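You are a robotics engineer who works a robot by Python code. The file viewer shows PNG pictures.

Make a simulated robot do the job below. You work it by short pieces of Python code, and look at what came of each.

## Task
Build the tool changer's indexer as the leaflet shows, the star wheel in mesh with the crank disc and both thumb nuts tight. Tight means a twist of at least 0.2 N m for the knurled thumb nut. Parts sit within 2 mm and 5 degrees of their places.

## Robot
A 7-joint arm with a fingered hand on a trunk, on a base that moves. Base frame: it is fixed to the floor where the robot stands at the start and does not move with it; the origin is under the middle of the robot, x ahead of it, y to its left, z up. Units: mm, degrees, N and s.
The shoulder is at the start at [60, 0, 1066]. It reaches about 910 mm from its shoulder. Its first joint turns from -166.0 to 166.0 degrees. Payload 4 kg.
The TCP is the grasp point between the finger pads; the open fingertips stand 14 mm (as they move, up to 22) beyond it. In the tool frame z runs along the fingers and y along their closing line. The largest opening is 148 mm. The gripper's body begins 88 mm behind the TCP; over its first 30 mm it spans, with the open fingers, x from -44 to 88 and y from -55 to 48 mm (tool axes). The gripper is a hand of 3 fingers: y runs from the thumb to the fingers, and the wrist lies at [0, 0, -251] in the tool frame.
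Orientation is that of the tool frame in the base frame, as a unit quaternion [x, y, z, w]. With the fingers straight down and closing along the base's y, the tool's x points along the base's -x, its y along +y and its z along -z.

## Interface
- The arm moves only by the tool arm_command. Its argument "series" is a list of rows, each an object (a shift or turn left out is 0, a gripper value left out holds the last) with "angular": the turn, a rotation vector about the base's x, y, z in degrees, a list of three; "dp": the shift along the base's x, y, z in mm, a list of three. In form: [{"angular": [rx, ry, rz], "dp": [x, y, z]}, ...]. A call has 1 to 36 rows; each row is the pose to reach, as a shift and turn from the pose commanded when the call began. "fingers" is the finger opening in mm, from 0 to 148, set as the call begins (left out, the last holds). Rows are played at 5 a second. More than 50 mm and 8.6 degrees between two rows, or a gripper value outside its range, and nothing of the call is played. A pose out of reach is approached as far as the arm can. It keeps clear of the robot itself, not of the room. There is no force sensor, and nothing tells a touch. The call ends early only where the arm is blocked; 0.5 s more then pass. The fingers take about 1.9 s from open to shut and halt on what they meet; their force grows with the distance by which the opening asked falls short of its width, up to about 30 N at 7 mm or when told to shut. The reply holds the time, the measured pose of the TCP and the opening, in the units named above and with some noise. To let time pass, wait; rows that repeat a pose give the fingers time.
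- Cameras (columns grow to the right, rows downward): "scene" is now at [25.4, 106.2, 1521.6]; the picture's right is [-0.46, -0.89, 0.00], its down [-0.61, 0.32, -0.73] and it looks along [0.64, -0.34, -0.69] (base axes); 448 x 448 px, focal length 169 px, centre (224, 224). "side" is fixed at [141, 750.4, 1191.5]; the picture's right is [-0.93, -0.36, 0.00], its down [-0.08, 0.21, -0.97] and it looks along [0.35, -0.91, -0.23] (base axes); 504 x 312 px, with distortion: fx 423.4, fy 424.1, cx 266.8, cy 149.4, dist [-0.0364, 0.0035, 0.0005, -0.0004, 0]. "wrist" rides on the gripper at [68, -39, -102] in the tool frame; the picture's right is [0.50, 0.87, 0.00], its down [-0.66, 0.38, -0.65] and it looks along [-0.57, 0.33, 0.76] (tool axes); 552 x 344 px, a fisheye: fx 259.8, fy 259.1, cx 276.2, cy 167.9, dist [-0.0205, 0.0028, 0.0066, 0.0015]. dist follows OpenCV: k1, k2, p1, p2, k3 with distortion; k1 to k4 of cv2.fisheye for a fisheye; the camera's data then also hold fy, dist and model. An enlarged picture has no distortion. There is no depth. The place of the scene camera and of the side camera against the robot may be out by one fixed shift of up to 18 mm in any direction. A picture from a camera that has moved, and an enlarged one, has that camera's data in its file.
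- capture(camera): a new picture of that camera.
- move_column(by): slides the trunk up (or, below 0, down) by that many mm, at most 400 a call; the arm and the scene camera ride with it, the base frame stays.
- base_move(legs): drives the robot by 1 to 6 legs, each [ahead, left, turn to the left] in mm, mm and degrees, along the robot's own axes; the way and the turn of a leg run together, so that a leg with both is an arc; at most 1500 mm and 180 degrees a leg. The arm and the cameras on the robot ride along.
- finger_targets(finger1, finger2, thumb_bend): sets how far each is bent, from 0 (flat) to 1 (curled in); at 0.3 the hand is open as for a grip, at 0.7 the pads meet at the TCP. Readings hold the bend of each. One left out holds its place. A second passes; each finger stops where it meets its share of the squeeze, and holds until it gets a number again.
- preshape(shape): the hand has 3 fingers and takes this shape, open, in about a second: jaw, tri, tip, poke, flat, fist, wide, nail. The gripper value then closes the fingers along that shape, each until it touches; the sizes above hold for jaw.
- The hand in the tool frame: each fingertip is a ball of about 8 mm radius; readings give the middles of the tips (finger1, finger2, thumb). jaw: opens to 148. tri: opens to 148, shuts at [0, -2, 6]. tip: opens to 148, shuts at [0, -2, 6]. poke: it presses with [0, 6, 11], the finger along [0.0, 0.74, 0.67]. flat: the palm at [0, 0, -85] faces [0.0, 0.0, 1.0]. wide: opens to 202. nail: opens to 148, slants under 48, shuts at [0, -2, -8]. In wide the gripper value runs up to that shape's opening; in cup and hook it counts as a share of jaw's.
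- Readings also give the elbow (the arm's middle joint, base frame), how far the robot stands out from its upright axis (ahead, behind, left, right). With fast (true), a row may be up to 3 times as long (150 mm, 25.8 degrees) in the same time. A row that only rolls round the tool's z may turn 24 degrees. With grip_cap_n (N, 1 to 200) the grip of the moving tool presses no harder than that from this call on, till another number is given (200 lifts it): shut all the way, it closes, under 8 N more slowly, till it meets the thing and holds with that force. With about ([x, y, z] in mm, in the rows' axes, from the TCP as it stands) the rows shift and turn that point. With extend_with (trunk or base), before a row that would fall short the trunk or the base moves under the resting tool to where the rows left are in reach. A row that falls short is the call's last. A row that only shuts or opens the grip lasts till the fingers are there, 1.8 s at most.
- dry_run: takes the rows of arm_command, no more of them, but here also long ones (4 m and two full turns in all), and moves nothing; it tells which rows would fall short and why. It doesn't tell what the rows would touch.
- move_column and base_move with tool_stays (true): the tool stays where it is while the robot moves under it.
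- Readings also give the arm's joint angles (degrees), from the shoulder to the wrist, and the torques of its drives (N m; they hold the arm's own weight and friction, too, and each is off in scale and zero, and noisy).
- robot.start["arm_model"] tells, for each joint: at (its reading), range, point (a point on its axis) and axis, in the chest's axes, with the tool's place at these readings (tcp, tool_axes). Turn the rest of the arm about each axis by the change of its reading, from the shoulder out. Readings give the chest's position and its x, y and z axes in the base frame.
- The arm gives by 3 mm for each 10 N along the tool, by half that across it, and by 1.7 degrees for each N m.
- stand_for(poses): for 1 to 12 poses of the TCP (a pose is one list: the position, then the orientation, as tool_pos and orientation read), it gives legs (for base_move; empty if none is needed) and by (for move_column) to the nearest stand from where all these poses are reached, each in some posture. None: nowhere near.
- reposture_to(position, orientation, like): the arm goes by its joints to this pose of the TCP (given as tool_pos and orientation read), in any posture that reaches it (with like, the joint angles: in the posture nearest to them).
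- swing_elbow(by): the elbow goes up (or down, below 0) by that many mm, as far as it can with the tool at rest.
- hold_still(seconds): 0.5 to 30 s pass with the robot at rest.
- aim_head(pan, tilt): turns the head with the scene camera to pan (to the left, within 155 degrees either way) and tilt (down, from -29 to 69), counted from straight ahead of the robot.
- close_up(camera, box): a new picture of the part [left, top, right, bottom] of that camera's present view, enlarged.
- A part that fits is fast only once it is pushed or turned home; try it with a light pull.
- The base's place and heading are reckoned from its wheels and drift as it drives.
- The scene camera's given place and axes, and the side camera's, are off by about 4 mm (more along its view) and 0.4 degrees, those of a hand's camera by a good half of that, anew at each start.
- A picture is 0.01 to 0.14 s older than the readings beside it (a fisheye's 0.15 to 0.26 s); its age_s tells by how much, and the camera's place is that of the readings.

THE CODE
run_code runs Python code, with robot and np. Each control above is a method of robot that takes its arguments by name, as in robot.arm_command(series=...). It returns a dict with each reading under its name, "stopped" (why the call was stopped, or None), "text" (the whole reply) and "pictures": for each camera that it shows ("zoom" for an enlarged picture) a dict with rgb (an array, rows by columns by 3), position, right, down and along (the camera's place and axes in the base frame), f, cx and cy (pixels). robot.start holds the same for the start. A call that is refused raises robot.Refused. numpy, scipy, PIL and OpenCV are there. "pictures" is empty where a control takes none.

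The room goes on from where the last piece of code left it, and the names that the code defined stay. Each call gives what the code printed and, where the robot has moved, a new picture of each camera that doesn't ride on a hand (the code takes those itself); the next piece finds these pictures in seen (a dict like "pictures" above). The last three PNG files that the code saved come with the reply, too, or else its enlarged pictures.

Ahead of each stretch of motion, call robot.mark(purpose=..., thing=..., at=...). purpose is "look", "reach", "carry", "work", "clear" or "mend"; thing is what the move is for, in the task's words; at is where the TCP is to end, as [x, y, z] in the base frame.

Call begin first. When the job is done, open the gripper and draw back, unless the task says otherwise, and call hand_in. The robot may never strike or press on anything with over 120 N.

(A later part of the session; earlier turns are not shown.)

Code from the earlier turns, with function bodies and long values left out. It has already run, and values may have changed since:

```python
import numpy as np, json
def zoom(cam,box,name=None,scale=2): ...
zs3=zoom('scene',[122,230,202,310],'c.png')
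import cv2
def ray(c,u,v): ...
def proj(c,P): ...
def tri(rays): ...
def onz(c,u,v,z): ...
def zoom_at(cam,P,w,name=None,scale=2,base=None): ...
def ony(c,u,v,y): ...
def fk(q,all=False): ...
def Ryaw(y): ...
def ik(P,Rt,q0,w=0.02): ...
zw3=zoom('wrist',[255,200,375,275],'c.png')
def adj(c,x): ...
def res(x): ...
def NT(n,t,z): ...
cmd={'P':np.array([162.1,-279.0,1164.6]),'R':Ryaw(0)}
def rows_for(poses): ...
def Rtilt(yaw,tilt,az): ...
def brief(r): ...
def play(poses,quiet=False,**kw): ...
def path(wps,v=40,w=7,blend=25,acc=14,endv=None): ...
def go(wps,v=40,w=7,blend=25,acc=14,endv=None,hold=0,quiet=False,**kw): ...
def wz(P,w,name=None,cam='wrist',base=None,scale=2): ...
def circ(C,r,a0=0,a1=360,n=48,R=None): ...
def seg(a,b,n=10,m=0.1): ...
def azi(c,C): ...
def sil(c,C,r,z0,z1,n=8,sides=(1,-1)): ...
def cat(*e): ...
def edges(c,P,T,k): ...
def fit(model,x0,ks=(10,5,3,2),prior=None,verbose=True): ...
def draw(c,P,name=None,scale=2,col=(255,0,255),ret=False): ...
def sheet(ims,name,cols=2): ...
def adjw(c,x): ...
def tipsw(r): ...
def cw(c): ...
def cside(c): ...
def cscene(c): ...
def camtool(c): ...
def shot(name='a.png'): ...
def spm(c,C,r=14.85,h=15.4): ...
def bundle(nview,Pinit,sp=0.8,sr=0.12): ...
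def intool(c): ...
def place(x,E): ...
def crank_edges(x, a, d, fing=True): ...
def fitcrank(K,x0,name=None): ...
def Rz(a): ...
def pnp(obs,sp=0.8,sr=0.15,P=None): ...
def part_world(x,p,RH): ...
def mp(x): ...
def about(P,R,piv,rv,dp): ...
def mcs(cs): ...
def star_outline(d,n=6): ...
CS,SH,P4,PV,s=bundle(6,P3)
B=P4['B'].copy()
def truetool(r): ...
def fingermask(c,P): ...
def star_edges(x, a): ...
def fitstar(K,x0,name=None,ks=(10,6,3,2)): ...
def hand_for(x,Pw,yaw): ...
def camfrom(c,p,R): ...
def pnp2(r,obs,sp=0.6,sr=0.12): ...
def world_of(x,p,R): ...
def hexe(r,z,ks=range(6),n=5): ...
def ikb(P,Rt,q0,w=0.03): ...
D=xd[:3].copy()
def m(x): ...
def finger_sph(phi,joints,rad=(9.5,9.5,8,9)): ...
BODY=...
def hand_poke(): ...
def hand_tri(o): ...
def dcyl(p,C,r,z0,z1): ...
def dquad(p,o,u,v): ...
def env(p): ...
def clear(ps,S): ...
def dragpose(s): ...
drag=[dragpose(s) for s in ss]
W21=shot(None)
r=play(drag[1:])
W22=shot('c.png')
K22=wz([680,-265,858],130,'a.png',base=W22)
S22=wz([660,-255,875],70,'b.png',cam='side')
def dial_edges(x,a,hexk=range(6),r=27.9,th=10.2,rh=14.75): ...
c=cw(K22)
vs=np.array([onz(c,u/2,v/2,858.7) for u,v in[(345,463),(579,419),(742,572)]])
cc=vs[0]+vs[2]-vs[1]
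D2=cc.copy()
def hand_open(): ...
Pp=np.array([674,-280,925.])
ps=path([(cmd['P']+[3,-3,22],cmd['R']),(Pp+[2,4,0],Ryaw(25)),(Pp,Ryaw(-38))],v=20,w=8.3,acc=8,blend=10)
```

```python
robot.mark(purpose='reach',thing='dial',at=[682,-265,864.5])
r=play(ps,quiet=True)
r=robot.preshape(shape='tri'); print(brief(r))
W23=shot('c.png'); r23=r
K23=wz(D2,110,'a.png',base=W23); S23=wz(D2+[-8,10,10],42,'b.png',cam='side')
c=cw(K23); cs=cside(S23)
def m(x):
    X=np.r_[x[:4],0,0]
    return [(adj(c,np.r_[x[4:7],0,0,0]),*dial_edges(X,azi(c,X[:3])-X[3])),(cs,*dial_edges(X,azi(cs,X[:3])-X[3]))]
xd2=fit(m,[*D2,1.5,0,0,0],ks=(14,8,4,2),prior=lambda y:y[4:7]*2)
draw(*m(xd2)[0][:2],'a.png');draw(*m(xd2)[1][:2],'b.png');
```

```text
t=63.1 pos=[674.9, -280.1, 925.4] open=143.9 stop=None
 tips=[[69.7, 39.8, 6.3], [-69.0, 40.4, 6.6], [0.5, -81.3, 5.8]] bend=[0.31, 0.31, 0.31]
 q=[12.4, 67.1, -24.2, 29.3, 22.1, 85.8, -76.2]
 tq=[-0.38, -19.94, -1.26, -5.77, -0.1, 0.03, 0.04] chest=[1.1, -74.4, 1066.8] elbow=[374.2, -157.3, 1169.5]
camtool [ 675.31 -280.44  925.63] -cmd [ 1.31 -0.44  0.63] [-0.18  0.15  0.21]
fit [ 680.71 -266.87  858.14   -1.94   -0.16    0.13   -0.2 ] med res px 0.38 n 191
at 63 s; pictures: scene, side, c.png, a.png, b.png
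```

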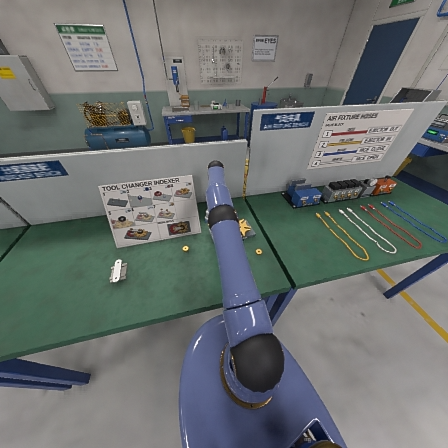

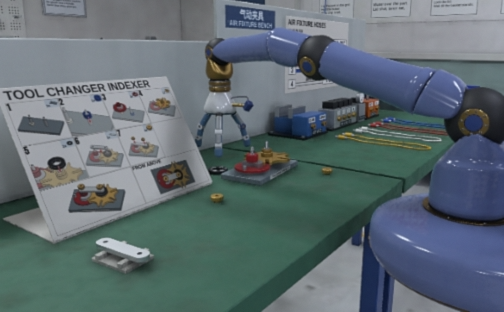

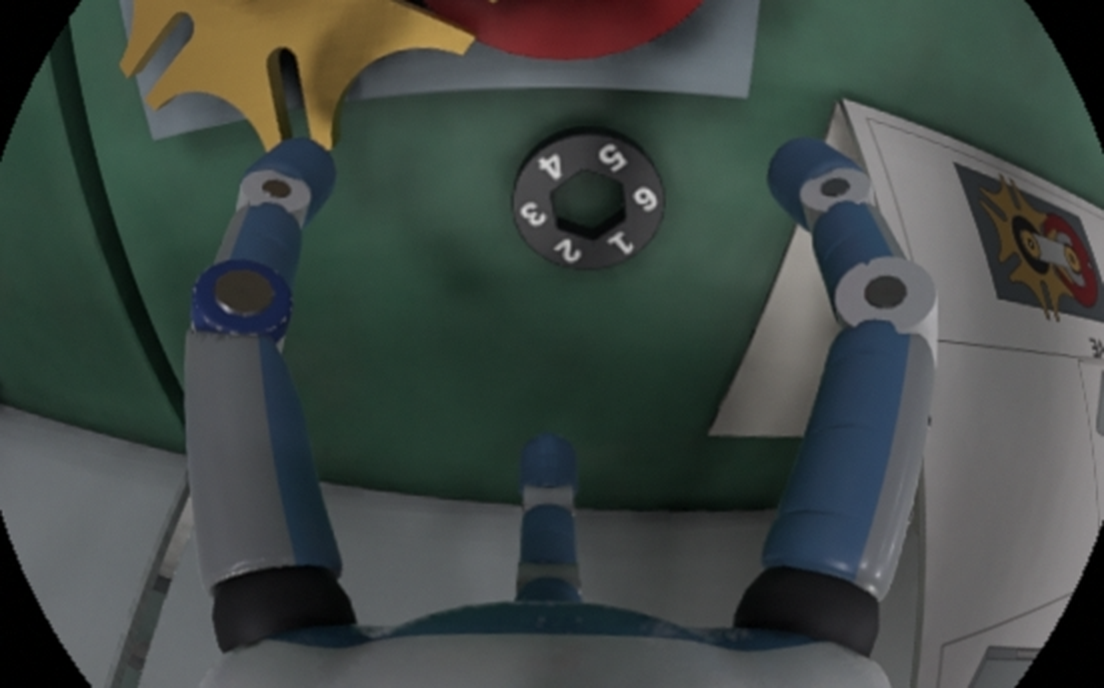

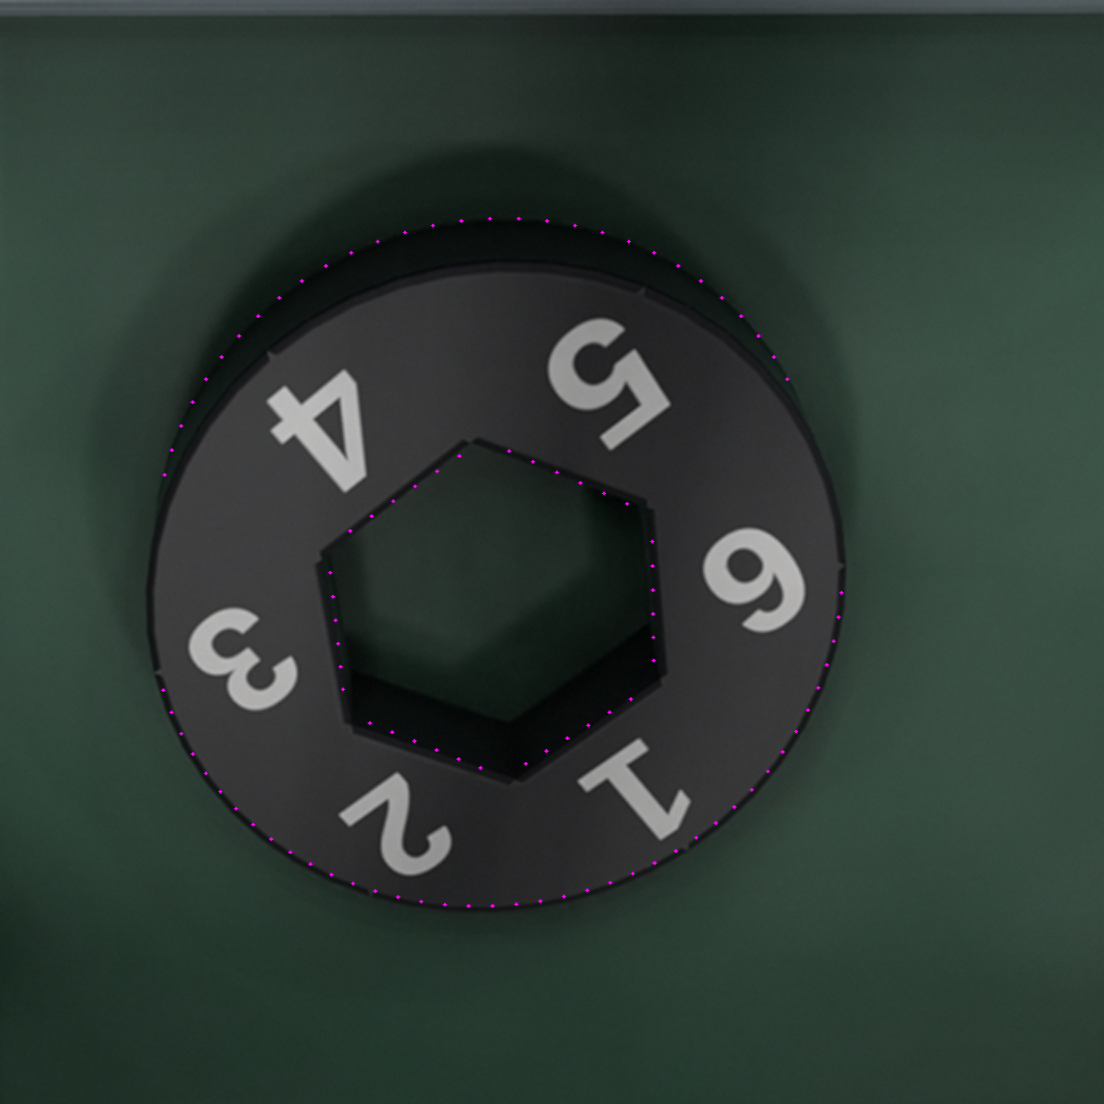

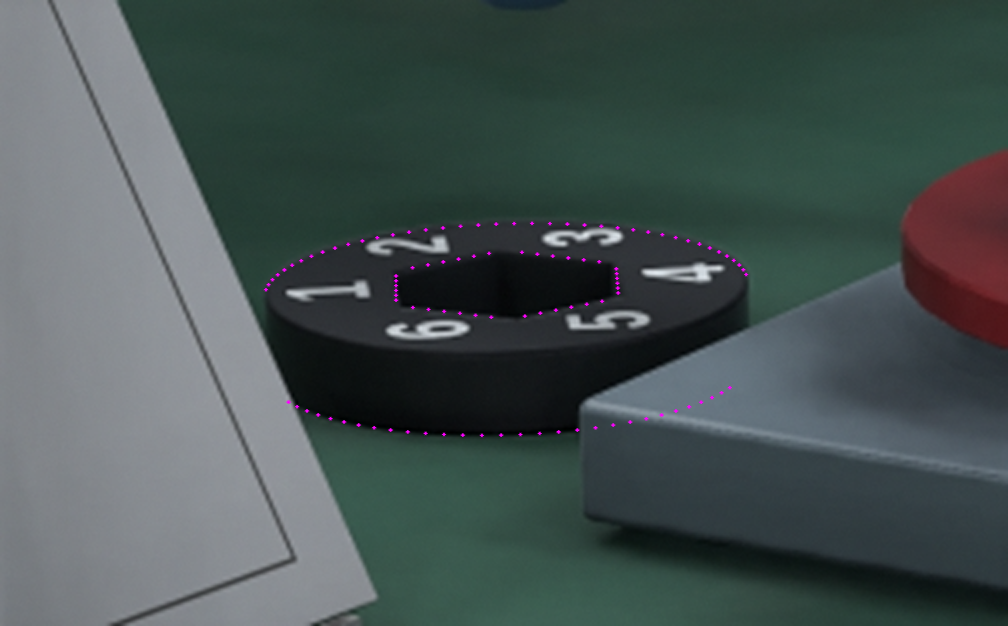

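```python
c=adj(cw(K23),np.r_[xd2[4:7],0,0,0]); zt_=858.3
vs=np.array([onz(c,u/2,v/2,zt_) for u,v in[(471,437),(651,501),(666,683),(516,784),(349,728),(317,558)]]); cc=vs.mean(0)
ang=(np.degrees(np.arctan2(*(vs-cc)[:,1::-1].T))+30)%60-30; print(cc,np.linalg.norm(vs-cc,axis=1),ang,ang.mean())
g_=cv2.GaussianBlur(K23['rgb'].mean(2).astype(np.float32),(0,0),0.6); up=cv2.resize(g_,None,fx=4,fy=4,interpolation=cv2.INTER_CUBIC)
cn,_=cv2.findContours((up>112).astype(np.uint8),cv2.RETR_LIST,cv2.CHAIN_APPROX_NONE)
DP=[];DT=[]
for k in cn:
    k=(k[:,0,:]+0.5)/4
    if len(k)<200: continue
    Q=np.array([onz(c,u,v,zt_) for u,v in k[::6]]); Q=Rz(-ang.mean()).apply(Q-cc)
    if np.linalg.norm(Q,axis=1).max()>27: continue
    T=np.roll(Q,-2,0)-np.roll(Q,2,0); T/=np.linalg.norm(T,axis=1)[:,None]; DP.append(Q[::4]);DT.append(T[::4])
DIG=(np.vstack(DP),np.vstack(DT)); print(len(DP),len(DIG[0]))
D3=cc.copy(); dialyaw=ang.mean()
def fitdial(K,x0,name=None,ks=(8,5,3,2),cs=None):
    c=intool(K)
    def m(x):
        a=azi(c,x[:3])-x[3]
        return [(c,*place(x,cat(DIG,circ([0,0,-.5],28.1,a+100,a+160,12),circ([0,0,-.5],28.1,a+200,a+260,12),circ([0,0,-9.9],28.0,a-35,a+35,16))))]
    x=fit(m,x0,ks=ks)
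    if name: draw(c,m(x)[0][1],name)
    return x
g=np.r_[D3[:2]-[0.9,-0.2],863.6]
p0=cmd['P'].copy()
ps=[(p0+(np.r_[g[:2],913]-p0)*s,Ryaw(-38)) for s in(.08,.25,.5,.75)]
keep=dict(cmd); cmd['P']=ps[-1][0]; ps+=path([(np.r_[g[:2],900],Ryaw(-38)),(g,Ryaw(-38))],v=14,acc=7,endv=4,blend=6); cmd.update(keep)
r=play(ps,fingers=70)
K24=zoom('wrist',[196,55,356,215]); z24=fitdial(K24,[0,0,858.3-864.5,dialyaw+38,0,0],'a.png',ks=(14,10,6,3,2))
S24=wz(D3+[-8,10,10],42,'b.png',cam='side')
```

```text
[ 680.87 -266.85  858.3 ] [15.32 15.4  15.42 15.27 15.24 15.29] [1.68 2.73 0.88 1.66 1.95 1.9 ] 1.7992646287476972
7 210
t=65.5 pos=[680.7, -266.9, 864.8] open=69.7 stop=None
 tips=[[37.5, 20.7, 5.0], [-36.1, 20.7, 6.2], [-0.5, -43.3, 6.1]] bend=[0.52, 0.52, 0.51]
 q=[9.4, 69.9, -26.6, 35.3, 25.3, 78.2, -76.9]
 tq=[-0.13, -18.75, -0.91, -4.5, -0.03, -0.06, -0.02] chest=[1.3, -75.9, 1063.7] elbow=[380.9, -143.9, 1146.8]
 err [ 0.73 -0.25  1.2 ] [-0.22  0.07  0.08]
fit [-0.22  0.49 -5.9  39.71  0.48 -0.02] med res px 0.25 n 255
at 66 s; pictures: scene, side, a.png, b.png
```

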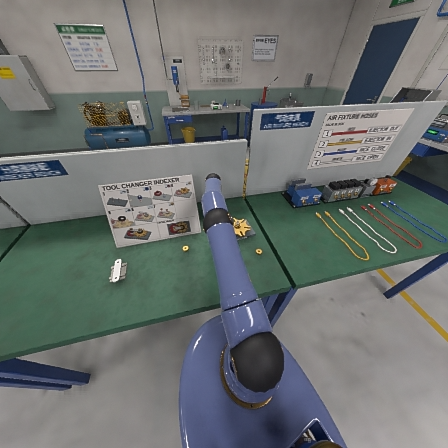

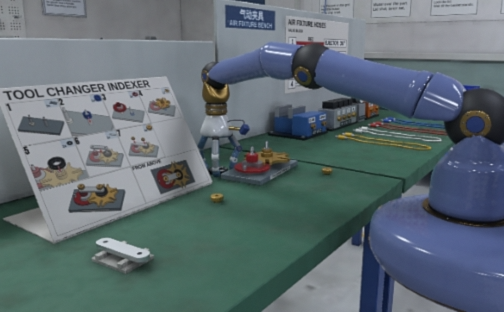

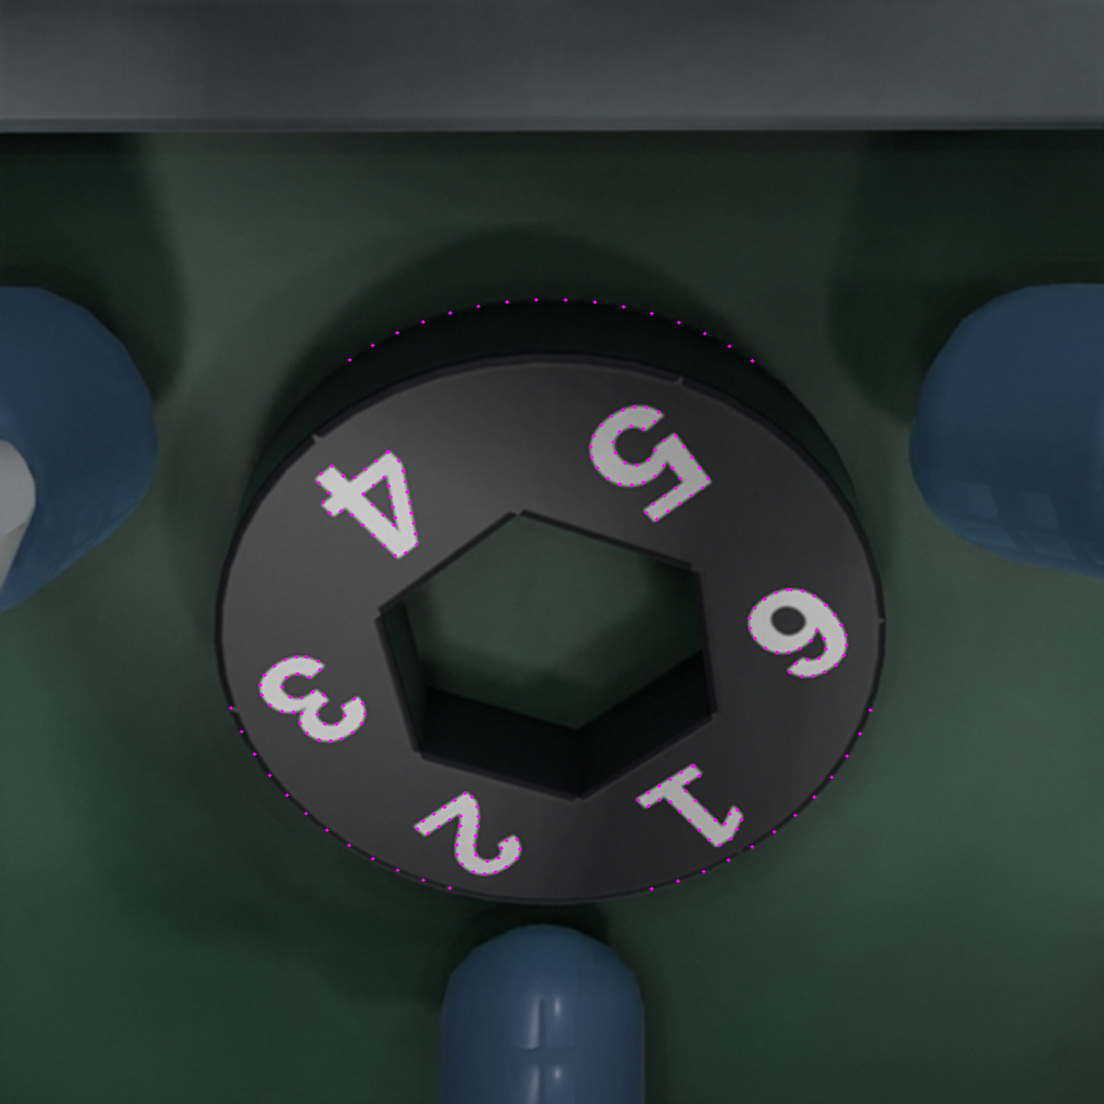

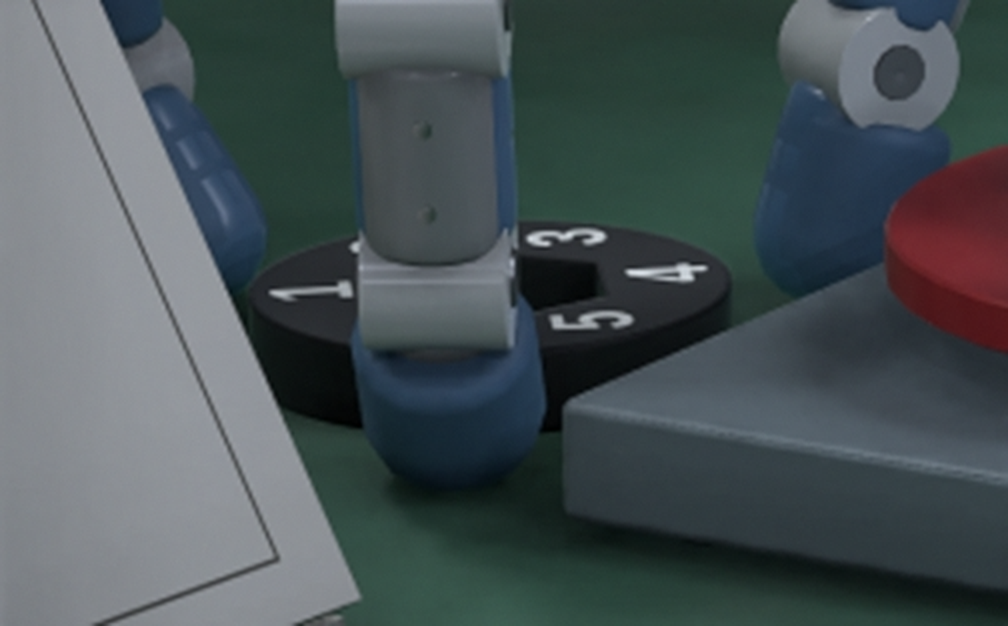

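```python
r=play([(cmd['P'],cmd['R'])],fingers=0,grip_cap_n=7)
K25=zoom('wrist',[196,55,356,215]); z25=fitdial(K25,z24)
robot.mark(purpose='carry',thing='dial',at=[*B[:2].tolist(),916])
r=go([(cmd['P']+[0,0,18],cmd['R'])],v=8,acc=4,hold=2)
K26=zoom('wrist',[196,55,356,215]); z26=fitdial(K26,z25,'a.png',ks=(14,10,6,3,2))
S26=wz(D3+[-8,10,20],42,'b.png',cam='side')
```

```text
t=66.8 pos=[681.0, -266.8, 864.5] open=52.7 stop=None
 tips=[[31.6, 18.5, 5.2], [-28.6, 17.3, 4.9], [0.3, -32.3, 6.4]] bend=[0.55, 0.56, 0.57]
 q=[9.5, 69.9, -26.6, 35.4, 25.3, 78.1, -77.0]
 tq=[-0.45, -18.43, -1.52, -4.57, -0.26, -0.01, 0.05] chest=[1.4, -75.9, 1063.6] elbow=[382.3, -145.4, 1149.9]
 err [ 1.03 -0.15  0.9 ] [-0.22  0.07  0.08]
fit [-0.1   2.04 -6.12 40.16  0.31  0.03] med res px 0.24 n 254
t=68.4 pos=[680.1, -266.0, 880.8] open=51.3 stop=None
 tips=[[29.4, 18.1, 6.5], [-28.6, 17.3, 4.9], [0.5, -31.5, 6.7]] bend=[0.56, 0.56, 0.57]
 q=[9.6, 68.8, -26.6, 34.3, 24.9, 80.1, -76.6]
 tq=[-0.23, -19.89, -1.39, -5.52, -0.08, 0.1, 0.05] chest=[1.5, -76.0, 1063.6] elbow=[376.4, -144.8, 1155.8]
 err [ 0.13  0.65 -0.8 ] [-0.25 -0.03  0.19]
fit [ 0.27  2.07 -5.83 39.93  0.26 -0.43] med res px 0.25 n 254
at 68 s; pictures: scene, side, a.png, b.png
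```

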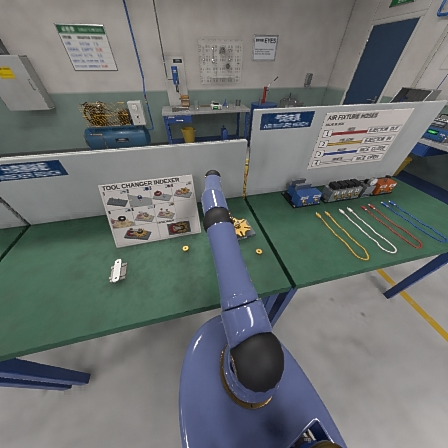

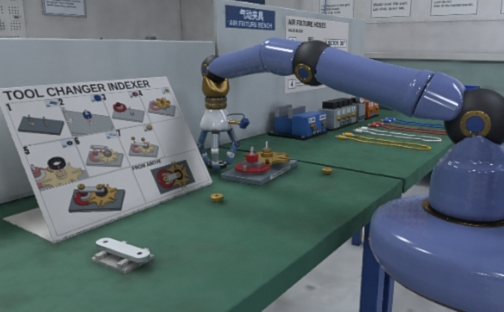

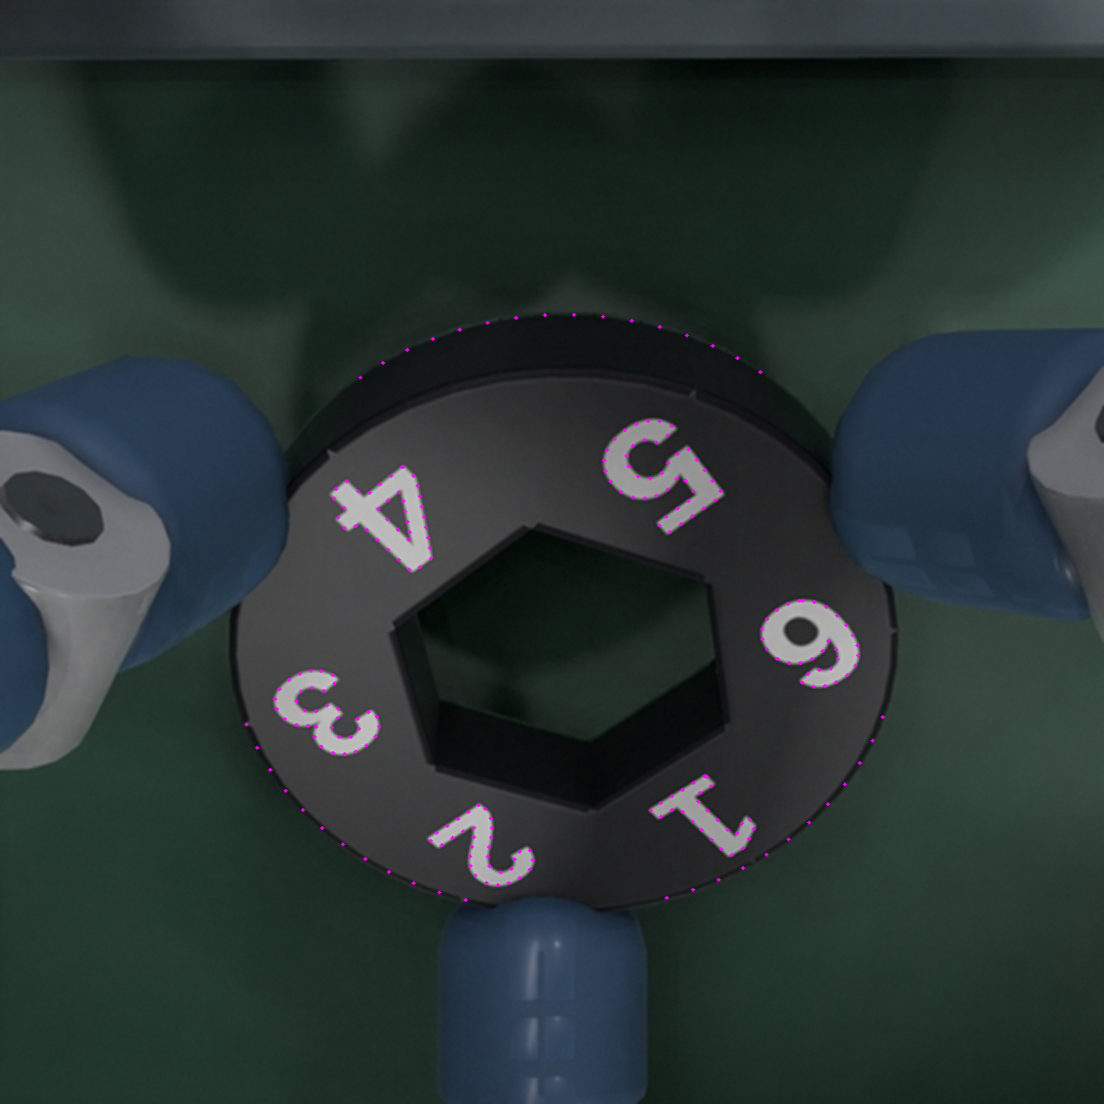

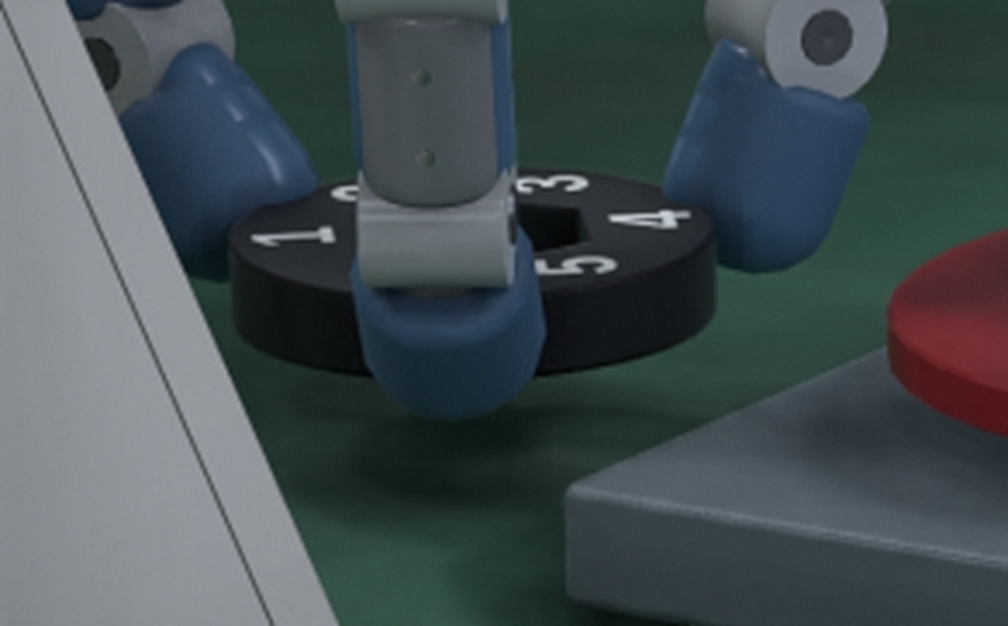

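```python
HEX=22.55
Ph,Rh=hand_for(z26,np.r_[B[:2],913+10.1],HEX); OFF=np.array([0.3,0.3,0.3])
ps=path([([672,-272,925],Ryaw(-37)),([640,-305,962],Ryaw(-30)),(Ph+[0,0,34],Rh),(Ph-OFF,Rh)],v=24,w=6,acc=8,endv=4,blend=14)
S=hand_tri(52)+[(np.array([20*np.cos(a),20*np.sin(a),10]),8) for a in np.radians(np.arange(0,360,30))]
print(len(ps),clear(ps,S)); print([round(np.linalg.norm(P+R.apply([0,0,-251])-[60.8,-75,1064])) for P,R in ps]); print(np.array([p for p,_ in ps]))
print(robot.dry_run(series=rows_for(ps))['text'])
```

```text
14 {'A': (30.8, 6), 'disc': (28.1, 1), 'B': (-0.5, 13), 'star': (20.3, 0), 'plate': (20.2, 0), 'leaflet': (34.8, 0), 'wall': (131.6, 0)}
[652, 651, 651, 649, 644, 638, 625, 611, 599, 591, 587, 584, 583, 583]
[[ 679.27 -267.12  885.44]
 [ 677.15 -268.54  896.96]
 [ 673.45 -271.12  916.  ]
 [ 664.14 -280.11  934.09]
 [ 651.4  -293.25  948.82]
 [ 636.9  -305.87  960.53]
 [ 616.62 -316.8   962.29]
 [ 595.48 -327.48  962.55]
 [ 576.1  -337.27  962.79]
 [ 564.94 -342.92  957.67]
 [ 562.88 -344.02  946.21]
 [ 562.79 -344.1   936.45]
 [ 562.74 -344.15  930.6 ]
 [ 562.72 -344.17  928.65]]
every row is in reach
fingertips at the last pose, as now bent (base frame): [[540.0, -318.0, 923.0], [596.0, -337.0, 923.0], [554.0, -374.0, 923.0]]
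at 68 s; pictures: scene, side
```

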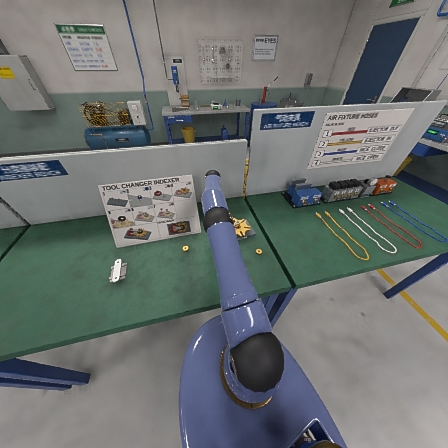

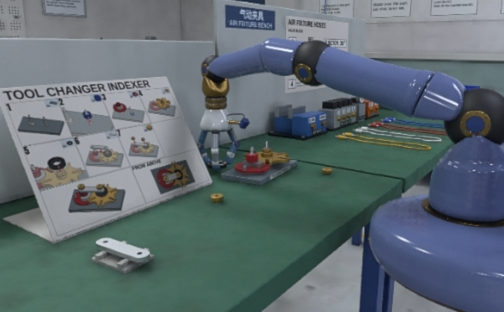

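```python
r=play(ps+[ps[-1]])
W27=shot(None); r27=r
K27=zoom('wrist',[196,55,356,215]); z27=fitdial(K27,z26,None,ks=(14,10,6,3,2)); draw(K27,None,'a.png')
S27=wz(B+[-5,10,-8],42,'b.png',cam='side')
H27=wz(B-[0,0,14],92,'c.png',base=W27)
```

```text
t=71.5 pos=[564.2, -344.4, 928.4] open=51.3 stop=None
 tips=[[29.4, 18.1, 6.5], [-28.6, 17.3, 4.9], [0.5, -31.5, 6.7]] bend=[0.56, 0.56, 0.57]
 q=[13.4, 47.3, -26.3, 69.4, 20.2, 68.2, -112.2]
 tq=[-0.49, -17.16, -1.74, -5.19, -0.06, -0.07, 0.03] chest=[0.0, -74.1, 1065.6] elbow=[318.8, -154.2, 1268.7]
 err [ 1.48 -0.23 -0.25] [ 0.07 -0.02 -0.46]
camtool [ 563.97 -344.99  927.83] -cmd [ 1.25 -0.82 -0.82] [-0.02  0.14 -0.35]
fit [ 0.25  1.99 -5.66 39.88  0.19 -0.63] med res px 0.24 n 255
at 72 s; pictures: scene, side, a.png, b.png, c.png
```

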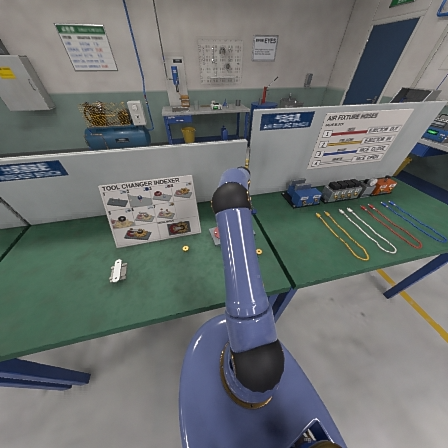

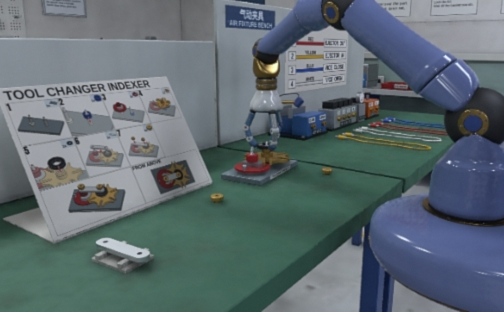

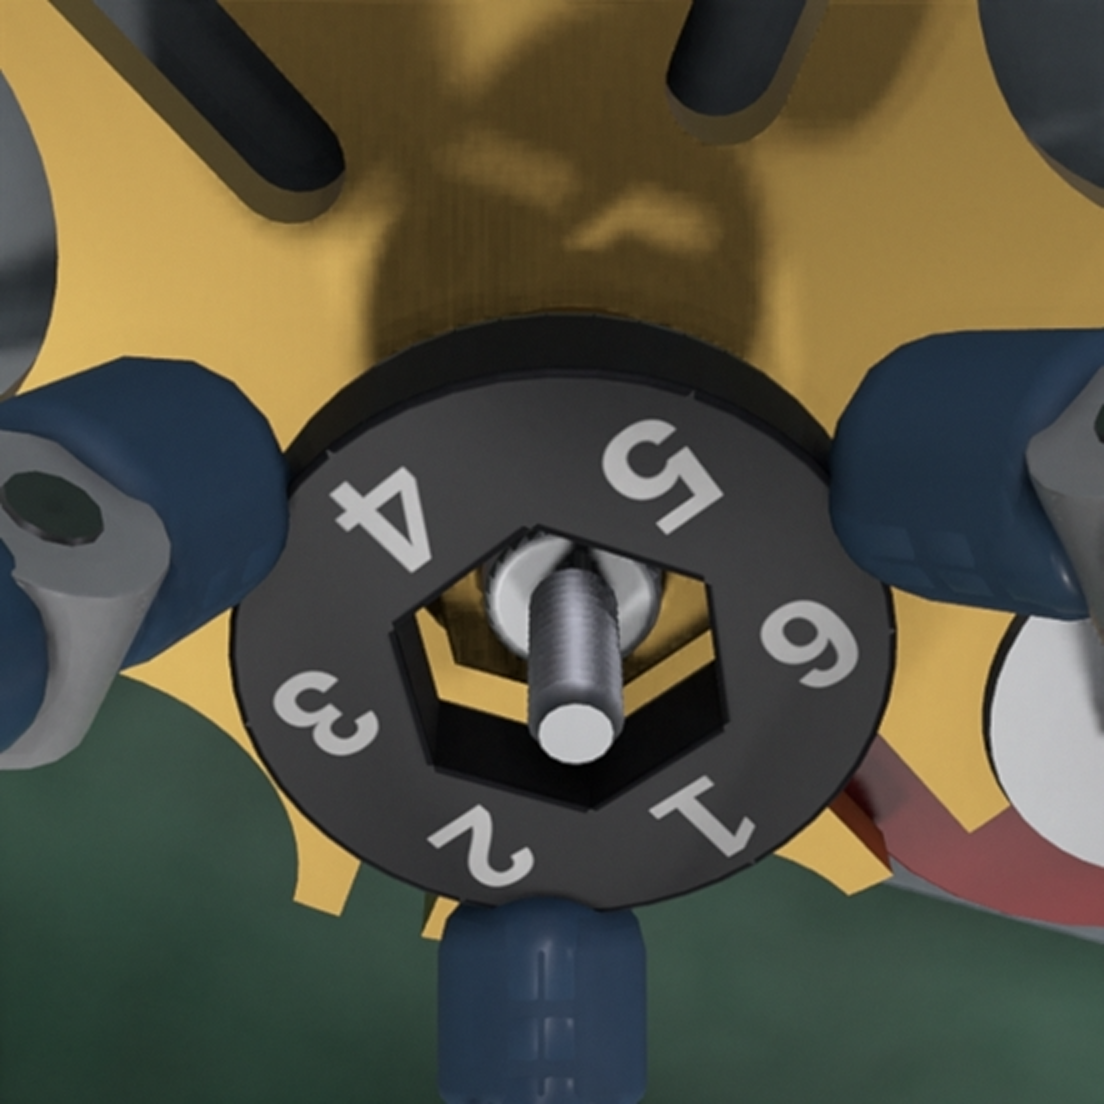

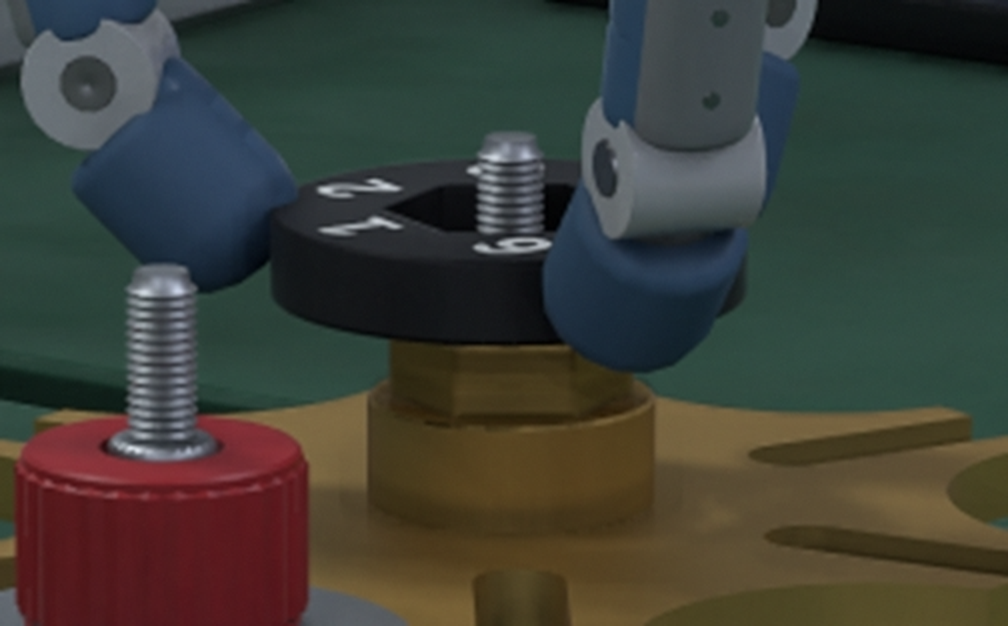

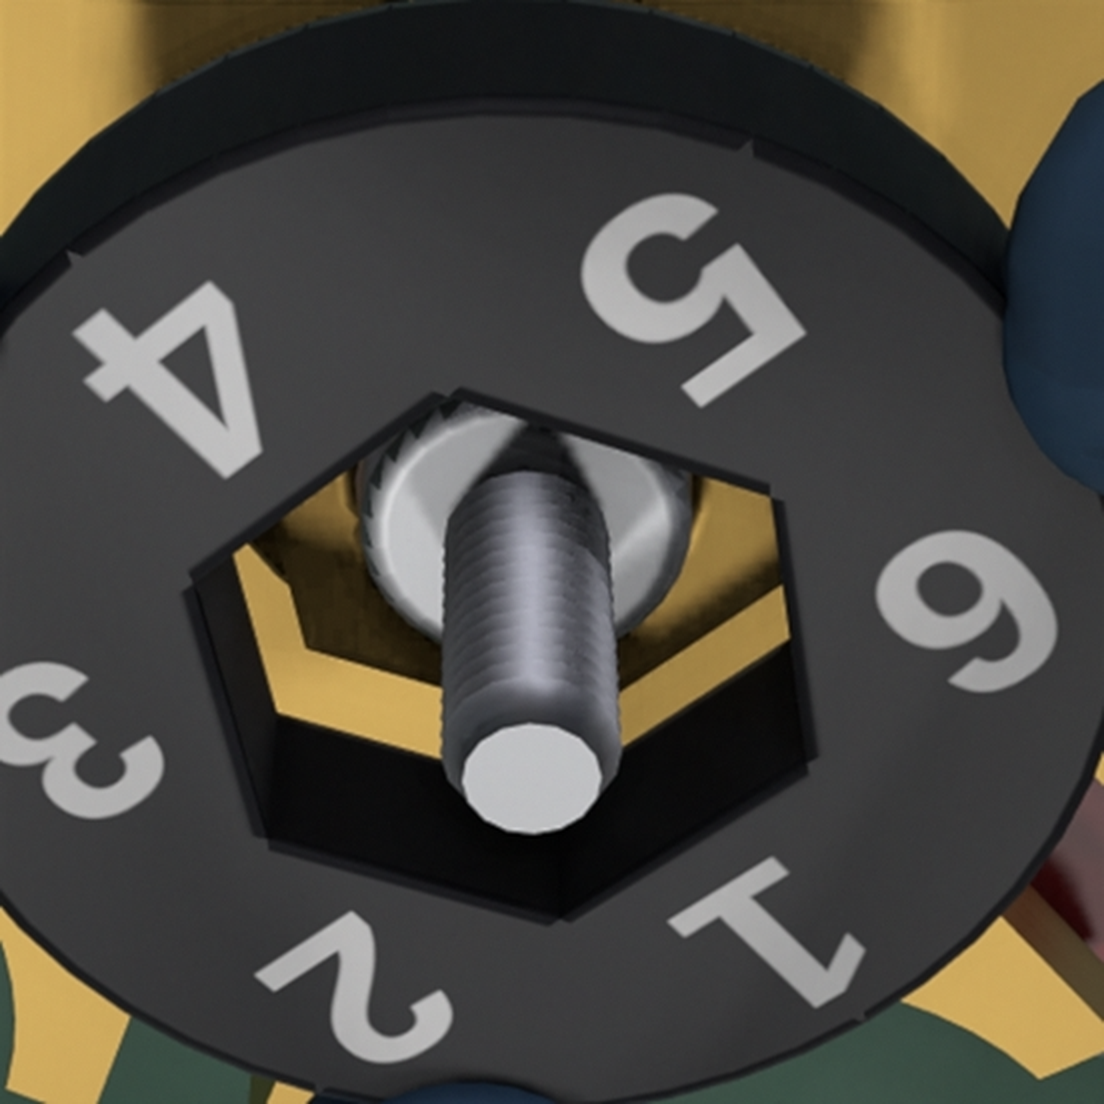

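```python
Kw=zoom('wrist',[146,0,406,260])
RH=cmd['R']*Ryaw(0).inv(); p=np.array(r27['tool_pos'])
y0=np.r_[RH.inv().apply(np.r_[B[:2],887.3]-p),52.5+17.3,0,0]
c=intool(Kw); P,T=star_edges(y0,0); uv=proj(c,P)
# drop points hidden by the dial or the fingers
dz=np.array([onz(c,u,v,-8) for u,v in uv]); keep=fingermask(c,P)&(np.linalg.norm(dz[:,:2]-z27[:2],axis=1)>33)
m=lambda x:[(c,*[e[keep] for e in star_edges(x,0)])]
ys=fit(m,y0,ks=(10,6,3,2)); draw(c,m(ys)[0][1],'a.png')
o,d=ray(intool(H27),532/2,779/2); zs=ys[2]+(931.1-887.3); print('stud',o+d*(zs-o[2])/d[2])
hubax=place(ys,(np.array([[0,0,20.],[0,0,43.8]]),np.zeros((2,3))))[0]; print('star axis',hubax)
db=place(z27,(np.array([[0,0,-10.1]]),np.zeros((1,3))))[0][0]; print('dial bottom',db,'yaw diff',(z27[3]-(ys[3]-30)+30)%60-30)
print('world offset',RH.apply(db-hubax[0]), 'side lateral mm',(511.5-509)*0.118)
```

```text
fit [ -0.45   2.64 -40.81  70.08   0.31  -0.67] med res px 0.23 n 133
stud [-1.12  2.33  2.99]
star axis [[ -0.69   2.53 -20.82]
 [ -0.97   2.4    2.98]]
dial bottom [  0.36   2.03 -15.76] yaw diff -0.2021773571721326
world offset [ 0.89 -0.78  5.05] side lateral mm 0.295
at 72 s; pictures: a.png
```

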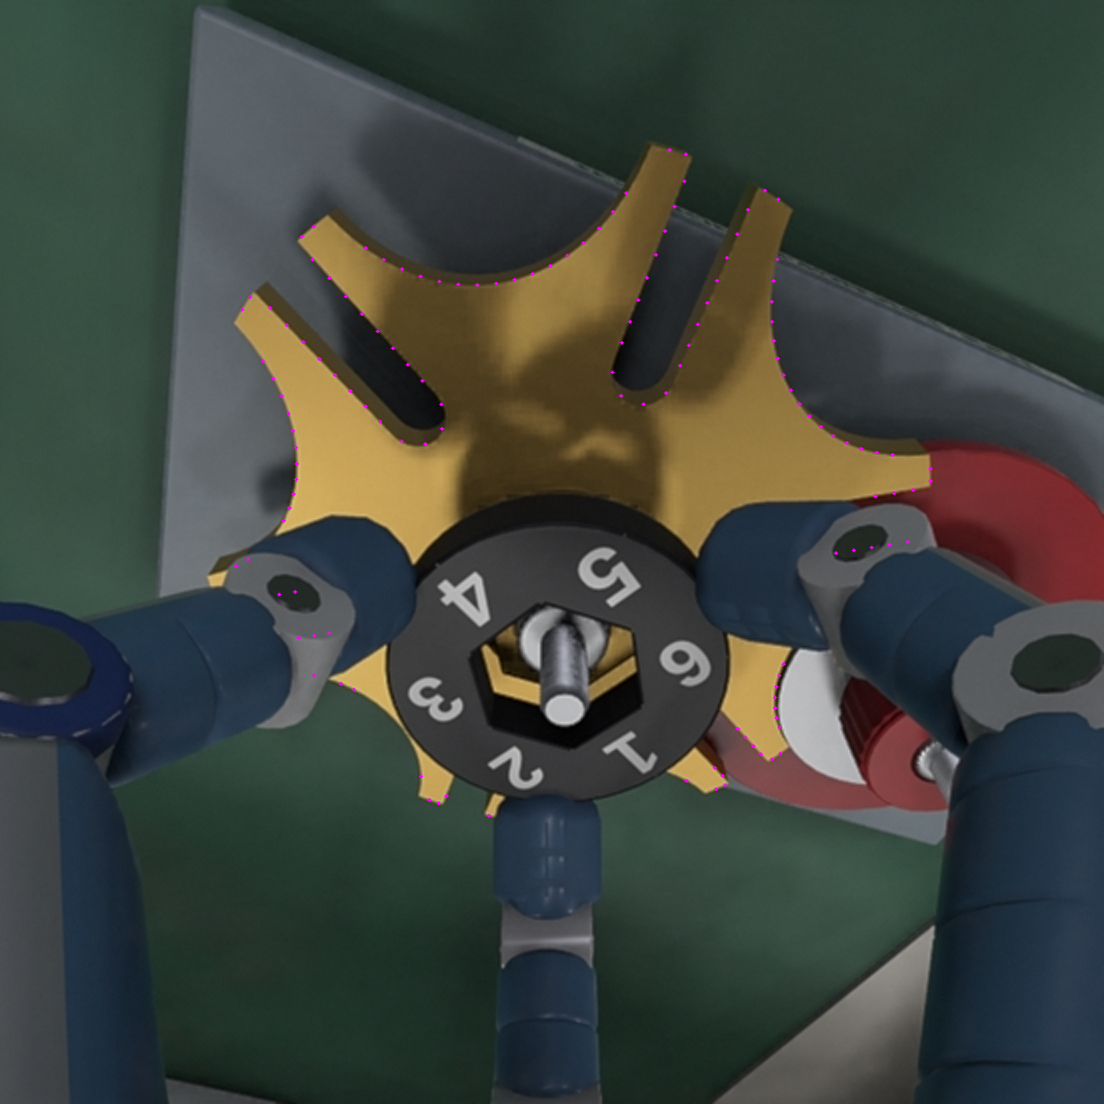

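```python
Pn,Rn=about(cmd['P'],cmd['R'],np.r_[B[:2],913],[0,0,0.2],[-0.75,0.8,0])
r=go([(Pn+[0,0,-1.5],Rn),(Pn+[0,0,-12.3],Rn)],v=3,w=1.5,acc=1.5,blend=1)
K28=zoom('wrist',[196,55,356,215]); z28=fitdial(K28,z27,None,ks=(14,10,6,3,2)); draw(K28,None,'a.png')
S28=wz(B+[-5,10,-18],42,'b.png',cam='side')
```

```text
t=73.3 pos=[562.7, -343.2, 917.5] open=50.7 stop=None
 tips=[[29.4, 18.1, 6.5], [-28.2, 16.9, 6.0], [0.5, -31.5, 6.7]] bend=[0.56, 0.56, 0.57]
 q=[13.4, 47.6, -25.8, 70.9, 20.2, 66.3, -112.8]
 tq=[-0.19, -16.54, -2.09, -5.53, -0.17, 0.45, 0.07] chest=[0.0, -74.1, 1065.5] elbow=[319.6, -153.2, 1266.8]
 err [0.72 0.17 1.15] [ 0.05 -0.13 -0.07]
fit [ 0.31  2.06 -5.19 39.95  0.73 -2.04] med res px 0.25 n 255
at 73 s; pictures: scene, side, a.png, b.png
```

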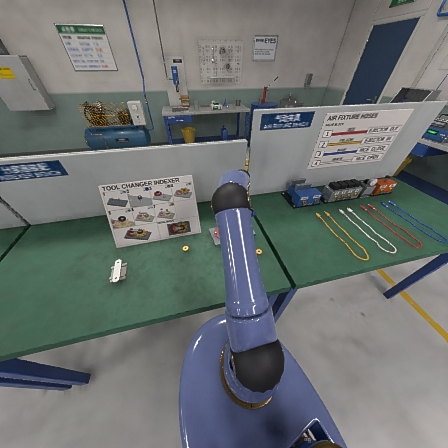

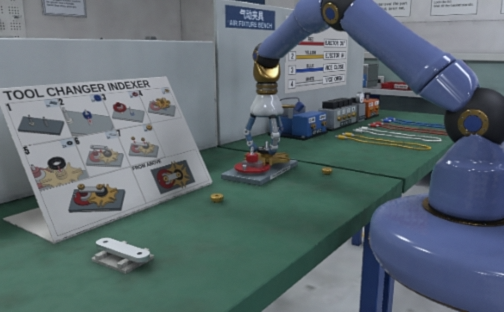

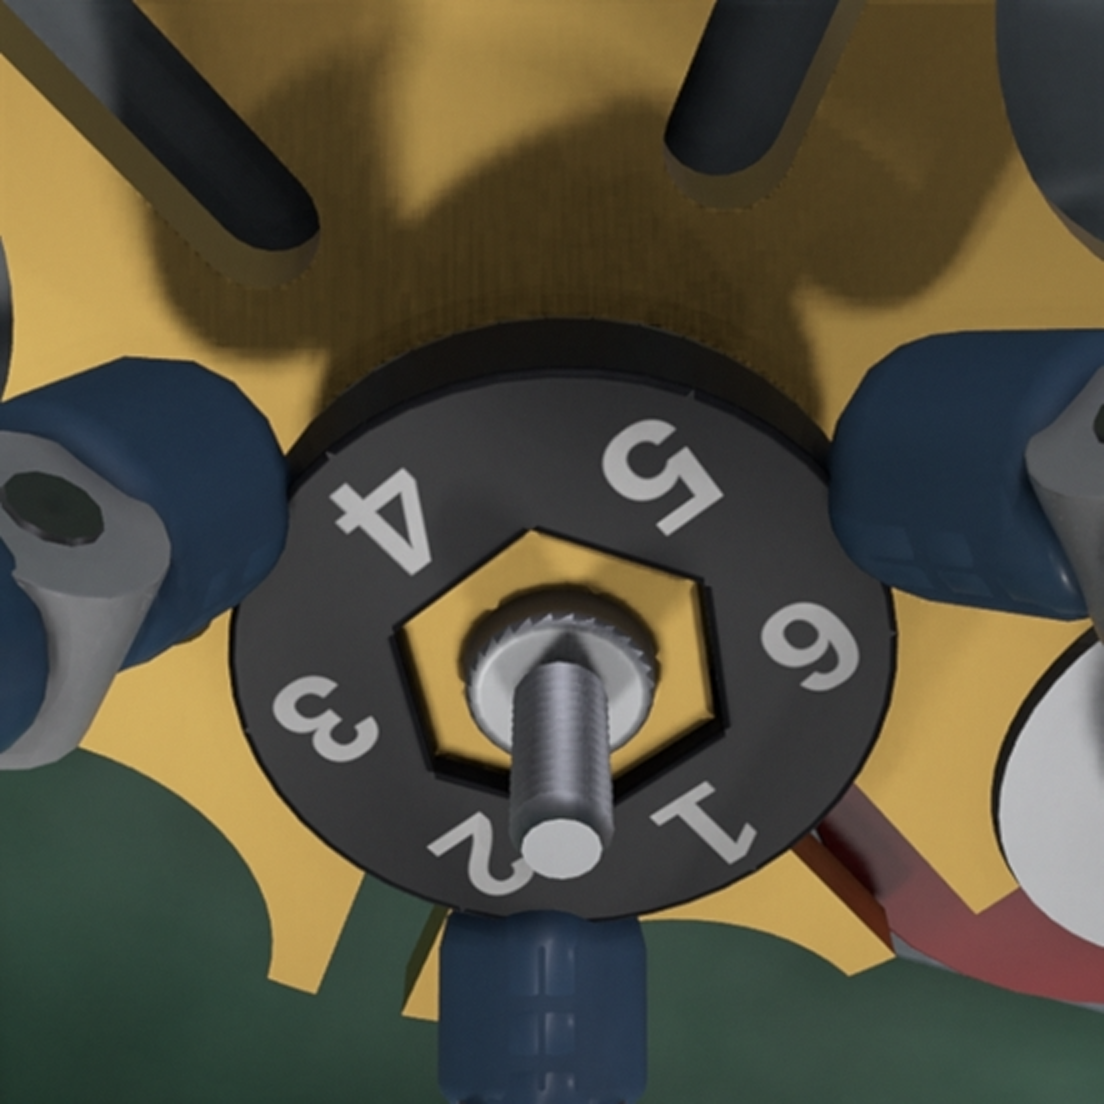

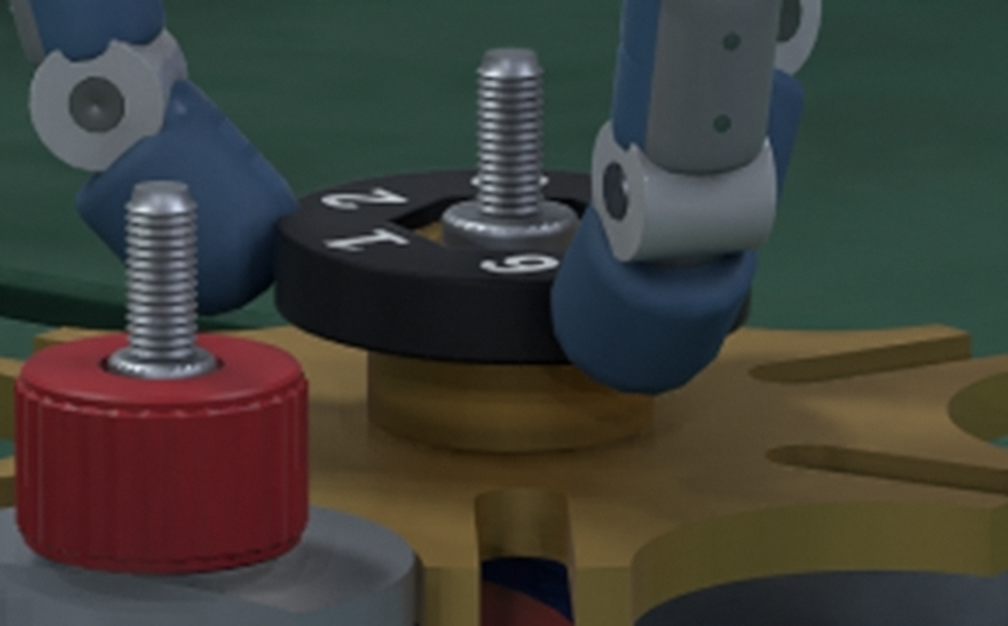

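```python
robot.mark(purpose='clear',thing='dial',at=[560,-330,975])
r=robot.preshape(shape='jaw'); print(brief(r))
K29=zoom('wrist',[196,55,356,215]); z29=fitdial(K29,z28,None,ks=(14,10,6,3,2))
S29=wz(B+[-5,10,-18],42,'b.png',cam='side')
Sb=wz([586,250,875],84,None,cam='side'); Cb=wz([586,250,875],40,None,cam='scene')
cA=cscene(zs3); cB=cside(Sb); cC=adj(cw(zw3),PV[0])
def bridge_out(w,L=40,rh=4.4,z=0):
    return cat(seg([-L,w,z],[L,w,z],14,0),seg([-L,-w,z],[L,-w,z],14,0),circ([L,0,z],w,-85,85,12),circ([-L,0,z],w,95,265,12),circ([L,0,z],rh,0,360,12),circ([-L,0,z],rh,0,360,12))
def m(x):
    E=place(np.r_[x[:4],0,0],bridge_out(x[4],x[5],x[6])); return [(cA,*E),(cB,*E),(cC,*E)]
xb=fit(m,[590.8,242.2,870.2,-9.25,13,40.1,4.4],ks=(5,3,2))
draw(cB,m(xb)[1][1],'a.png'); draw(cscene(Cb),m(xb)[1][1],'c.png');
```

```text
t=74.2 pos=[562.3, -343.2, 917.8] open=138.2 stop=None
 tips=[[69.3, 39.7, 6.6], [-67.5, 39.8, 7.2], [-1.2, -80.3, 7.5]] bend=[0.31, 0.32, 0.33]
 q=[13.4, 47.6, -25.8, 70.9, 20.2, 66.3, -112.8]
 tq=[-0.31, -16.83, -1.93, -5.55, -0.06, 0.02, 0.02] chest=[0.0, -74.1, 1065.6] elbow=[321.4, -154.0, 1268.4]
fit [ 1.28  1.93 -6.25 40.43  0.41 -0.88] med res px 0.25 n 255
fit [590.68 242.25 870.14  -9.35  13.15  40.13   4.12] med res px 0.23 n 195
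at 74 s; pictures: scene, side, b.png, a.png, c.png
```

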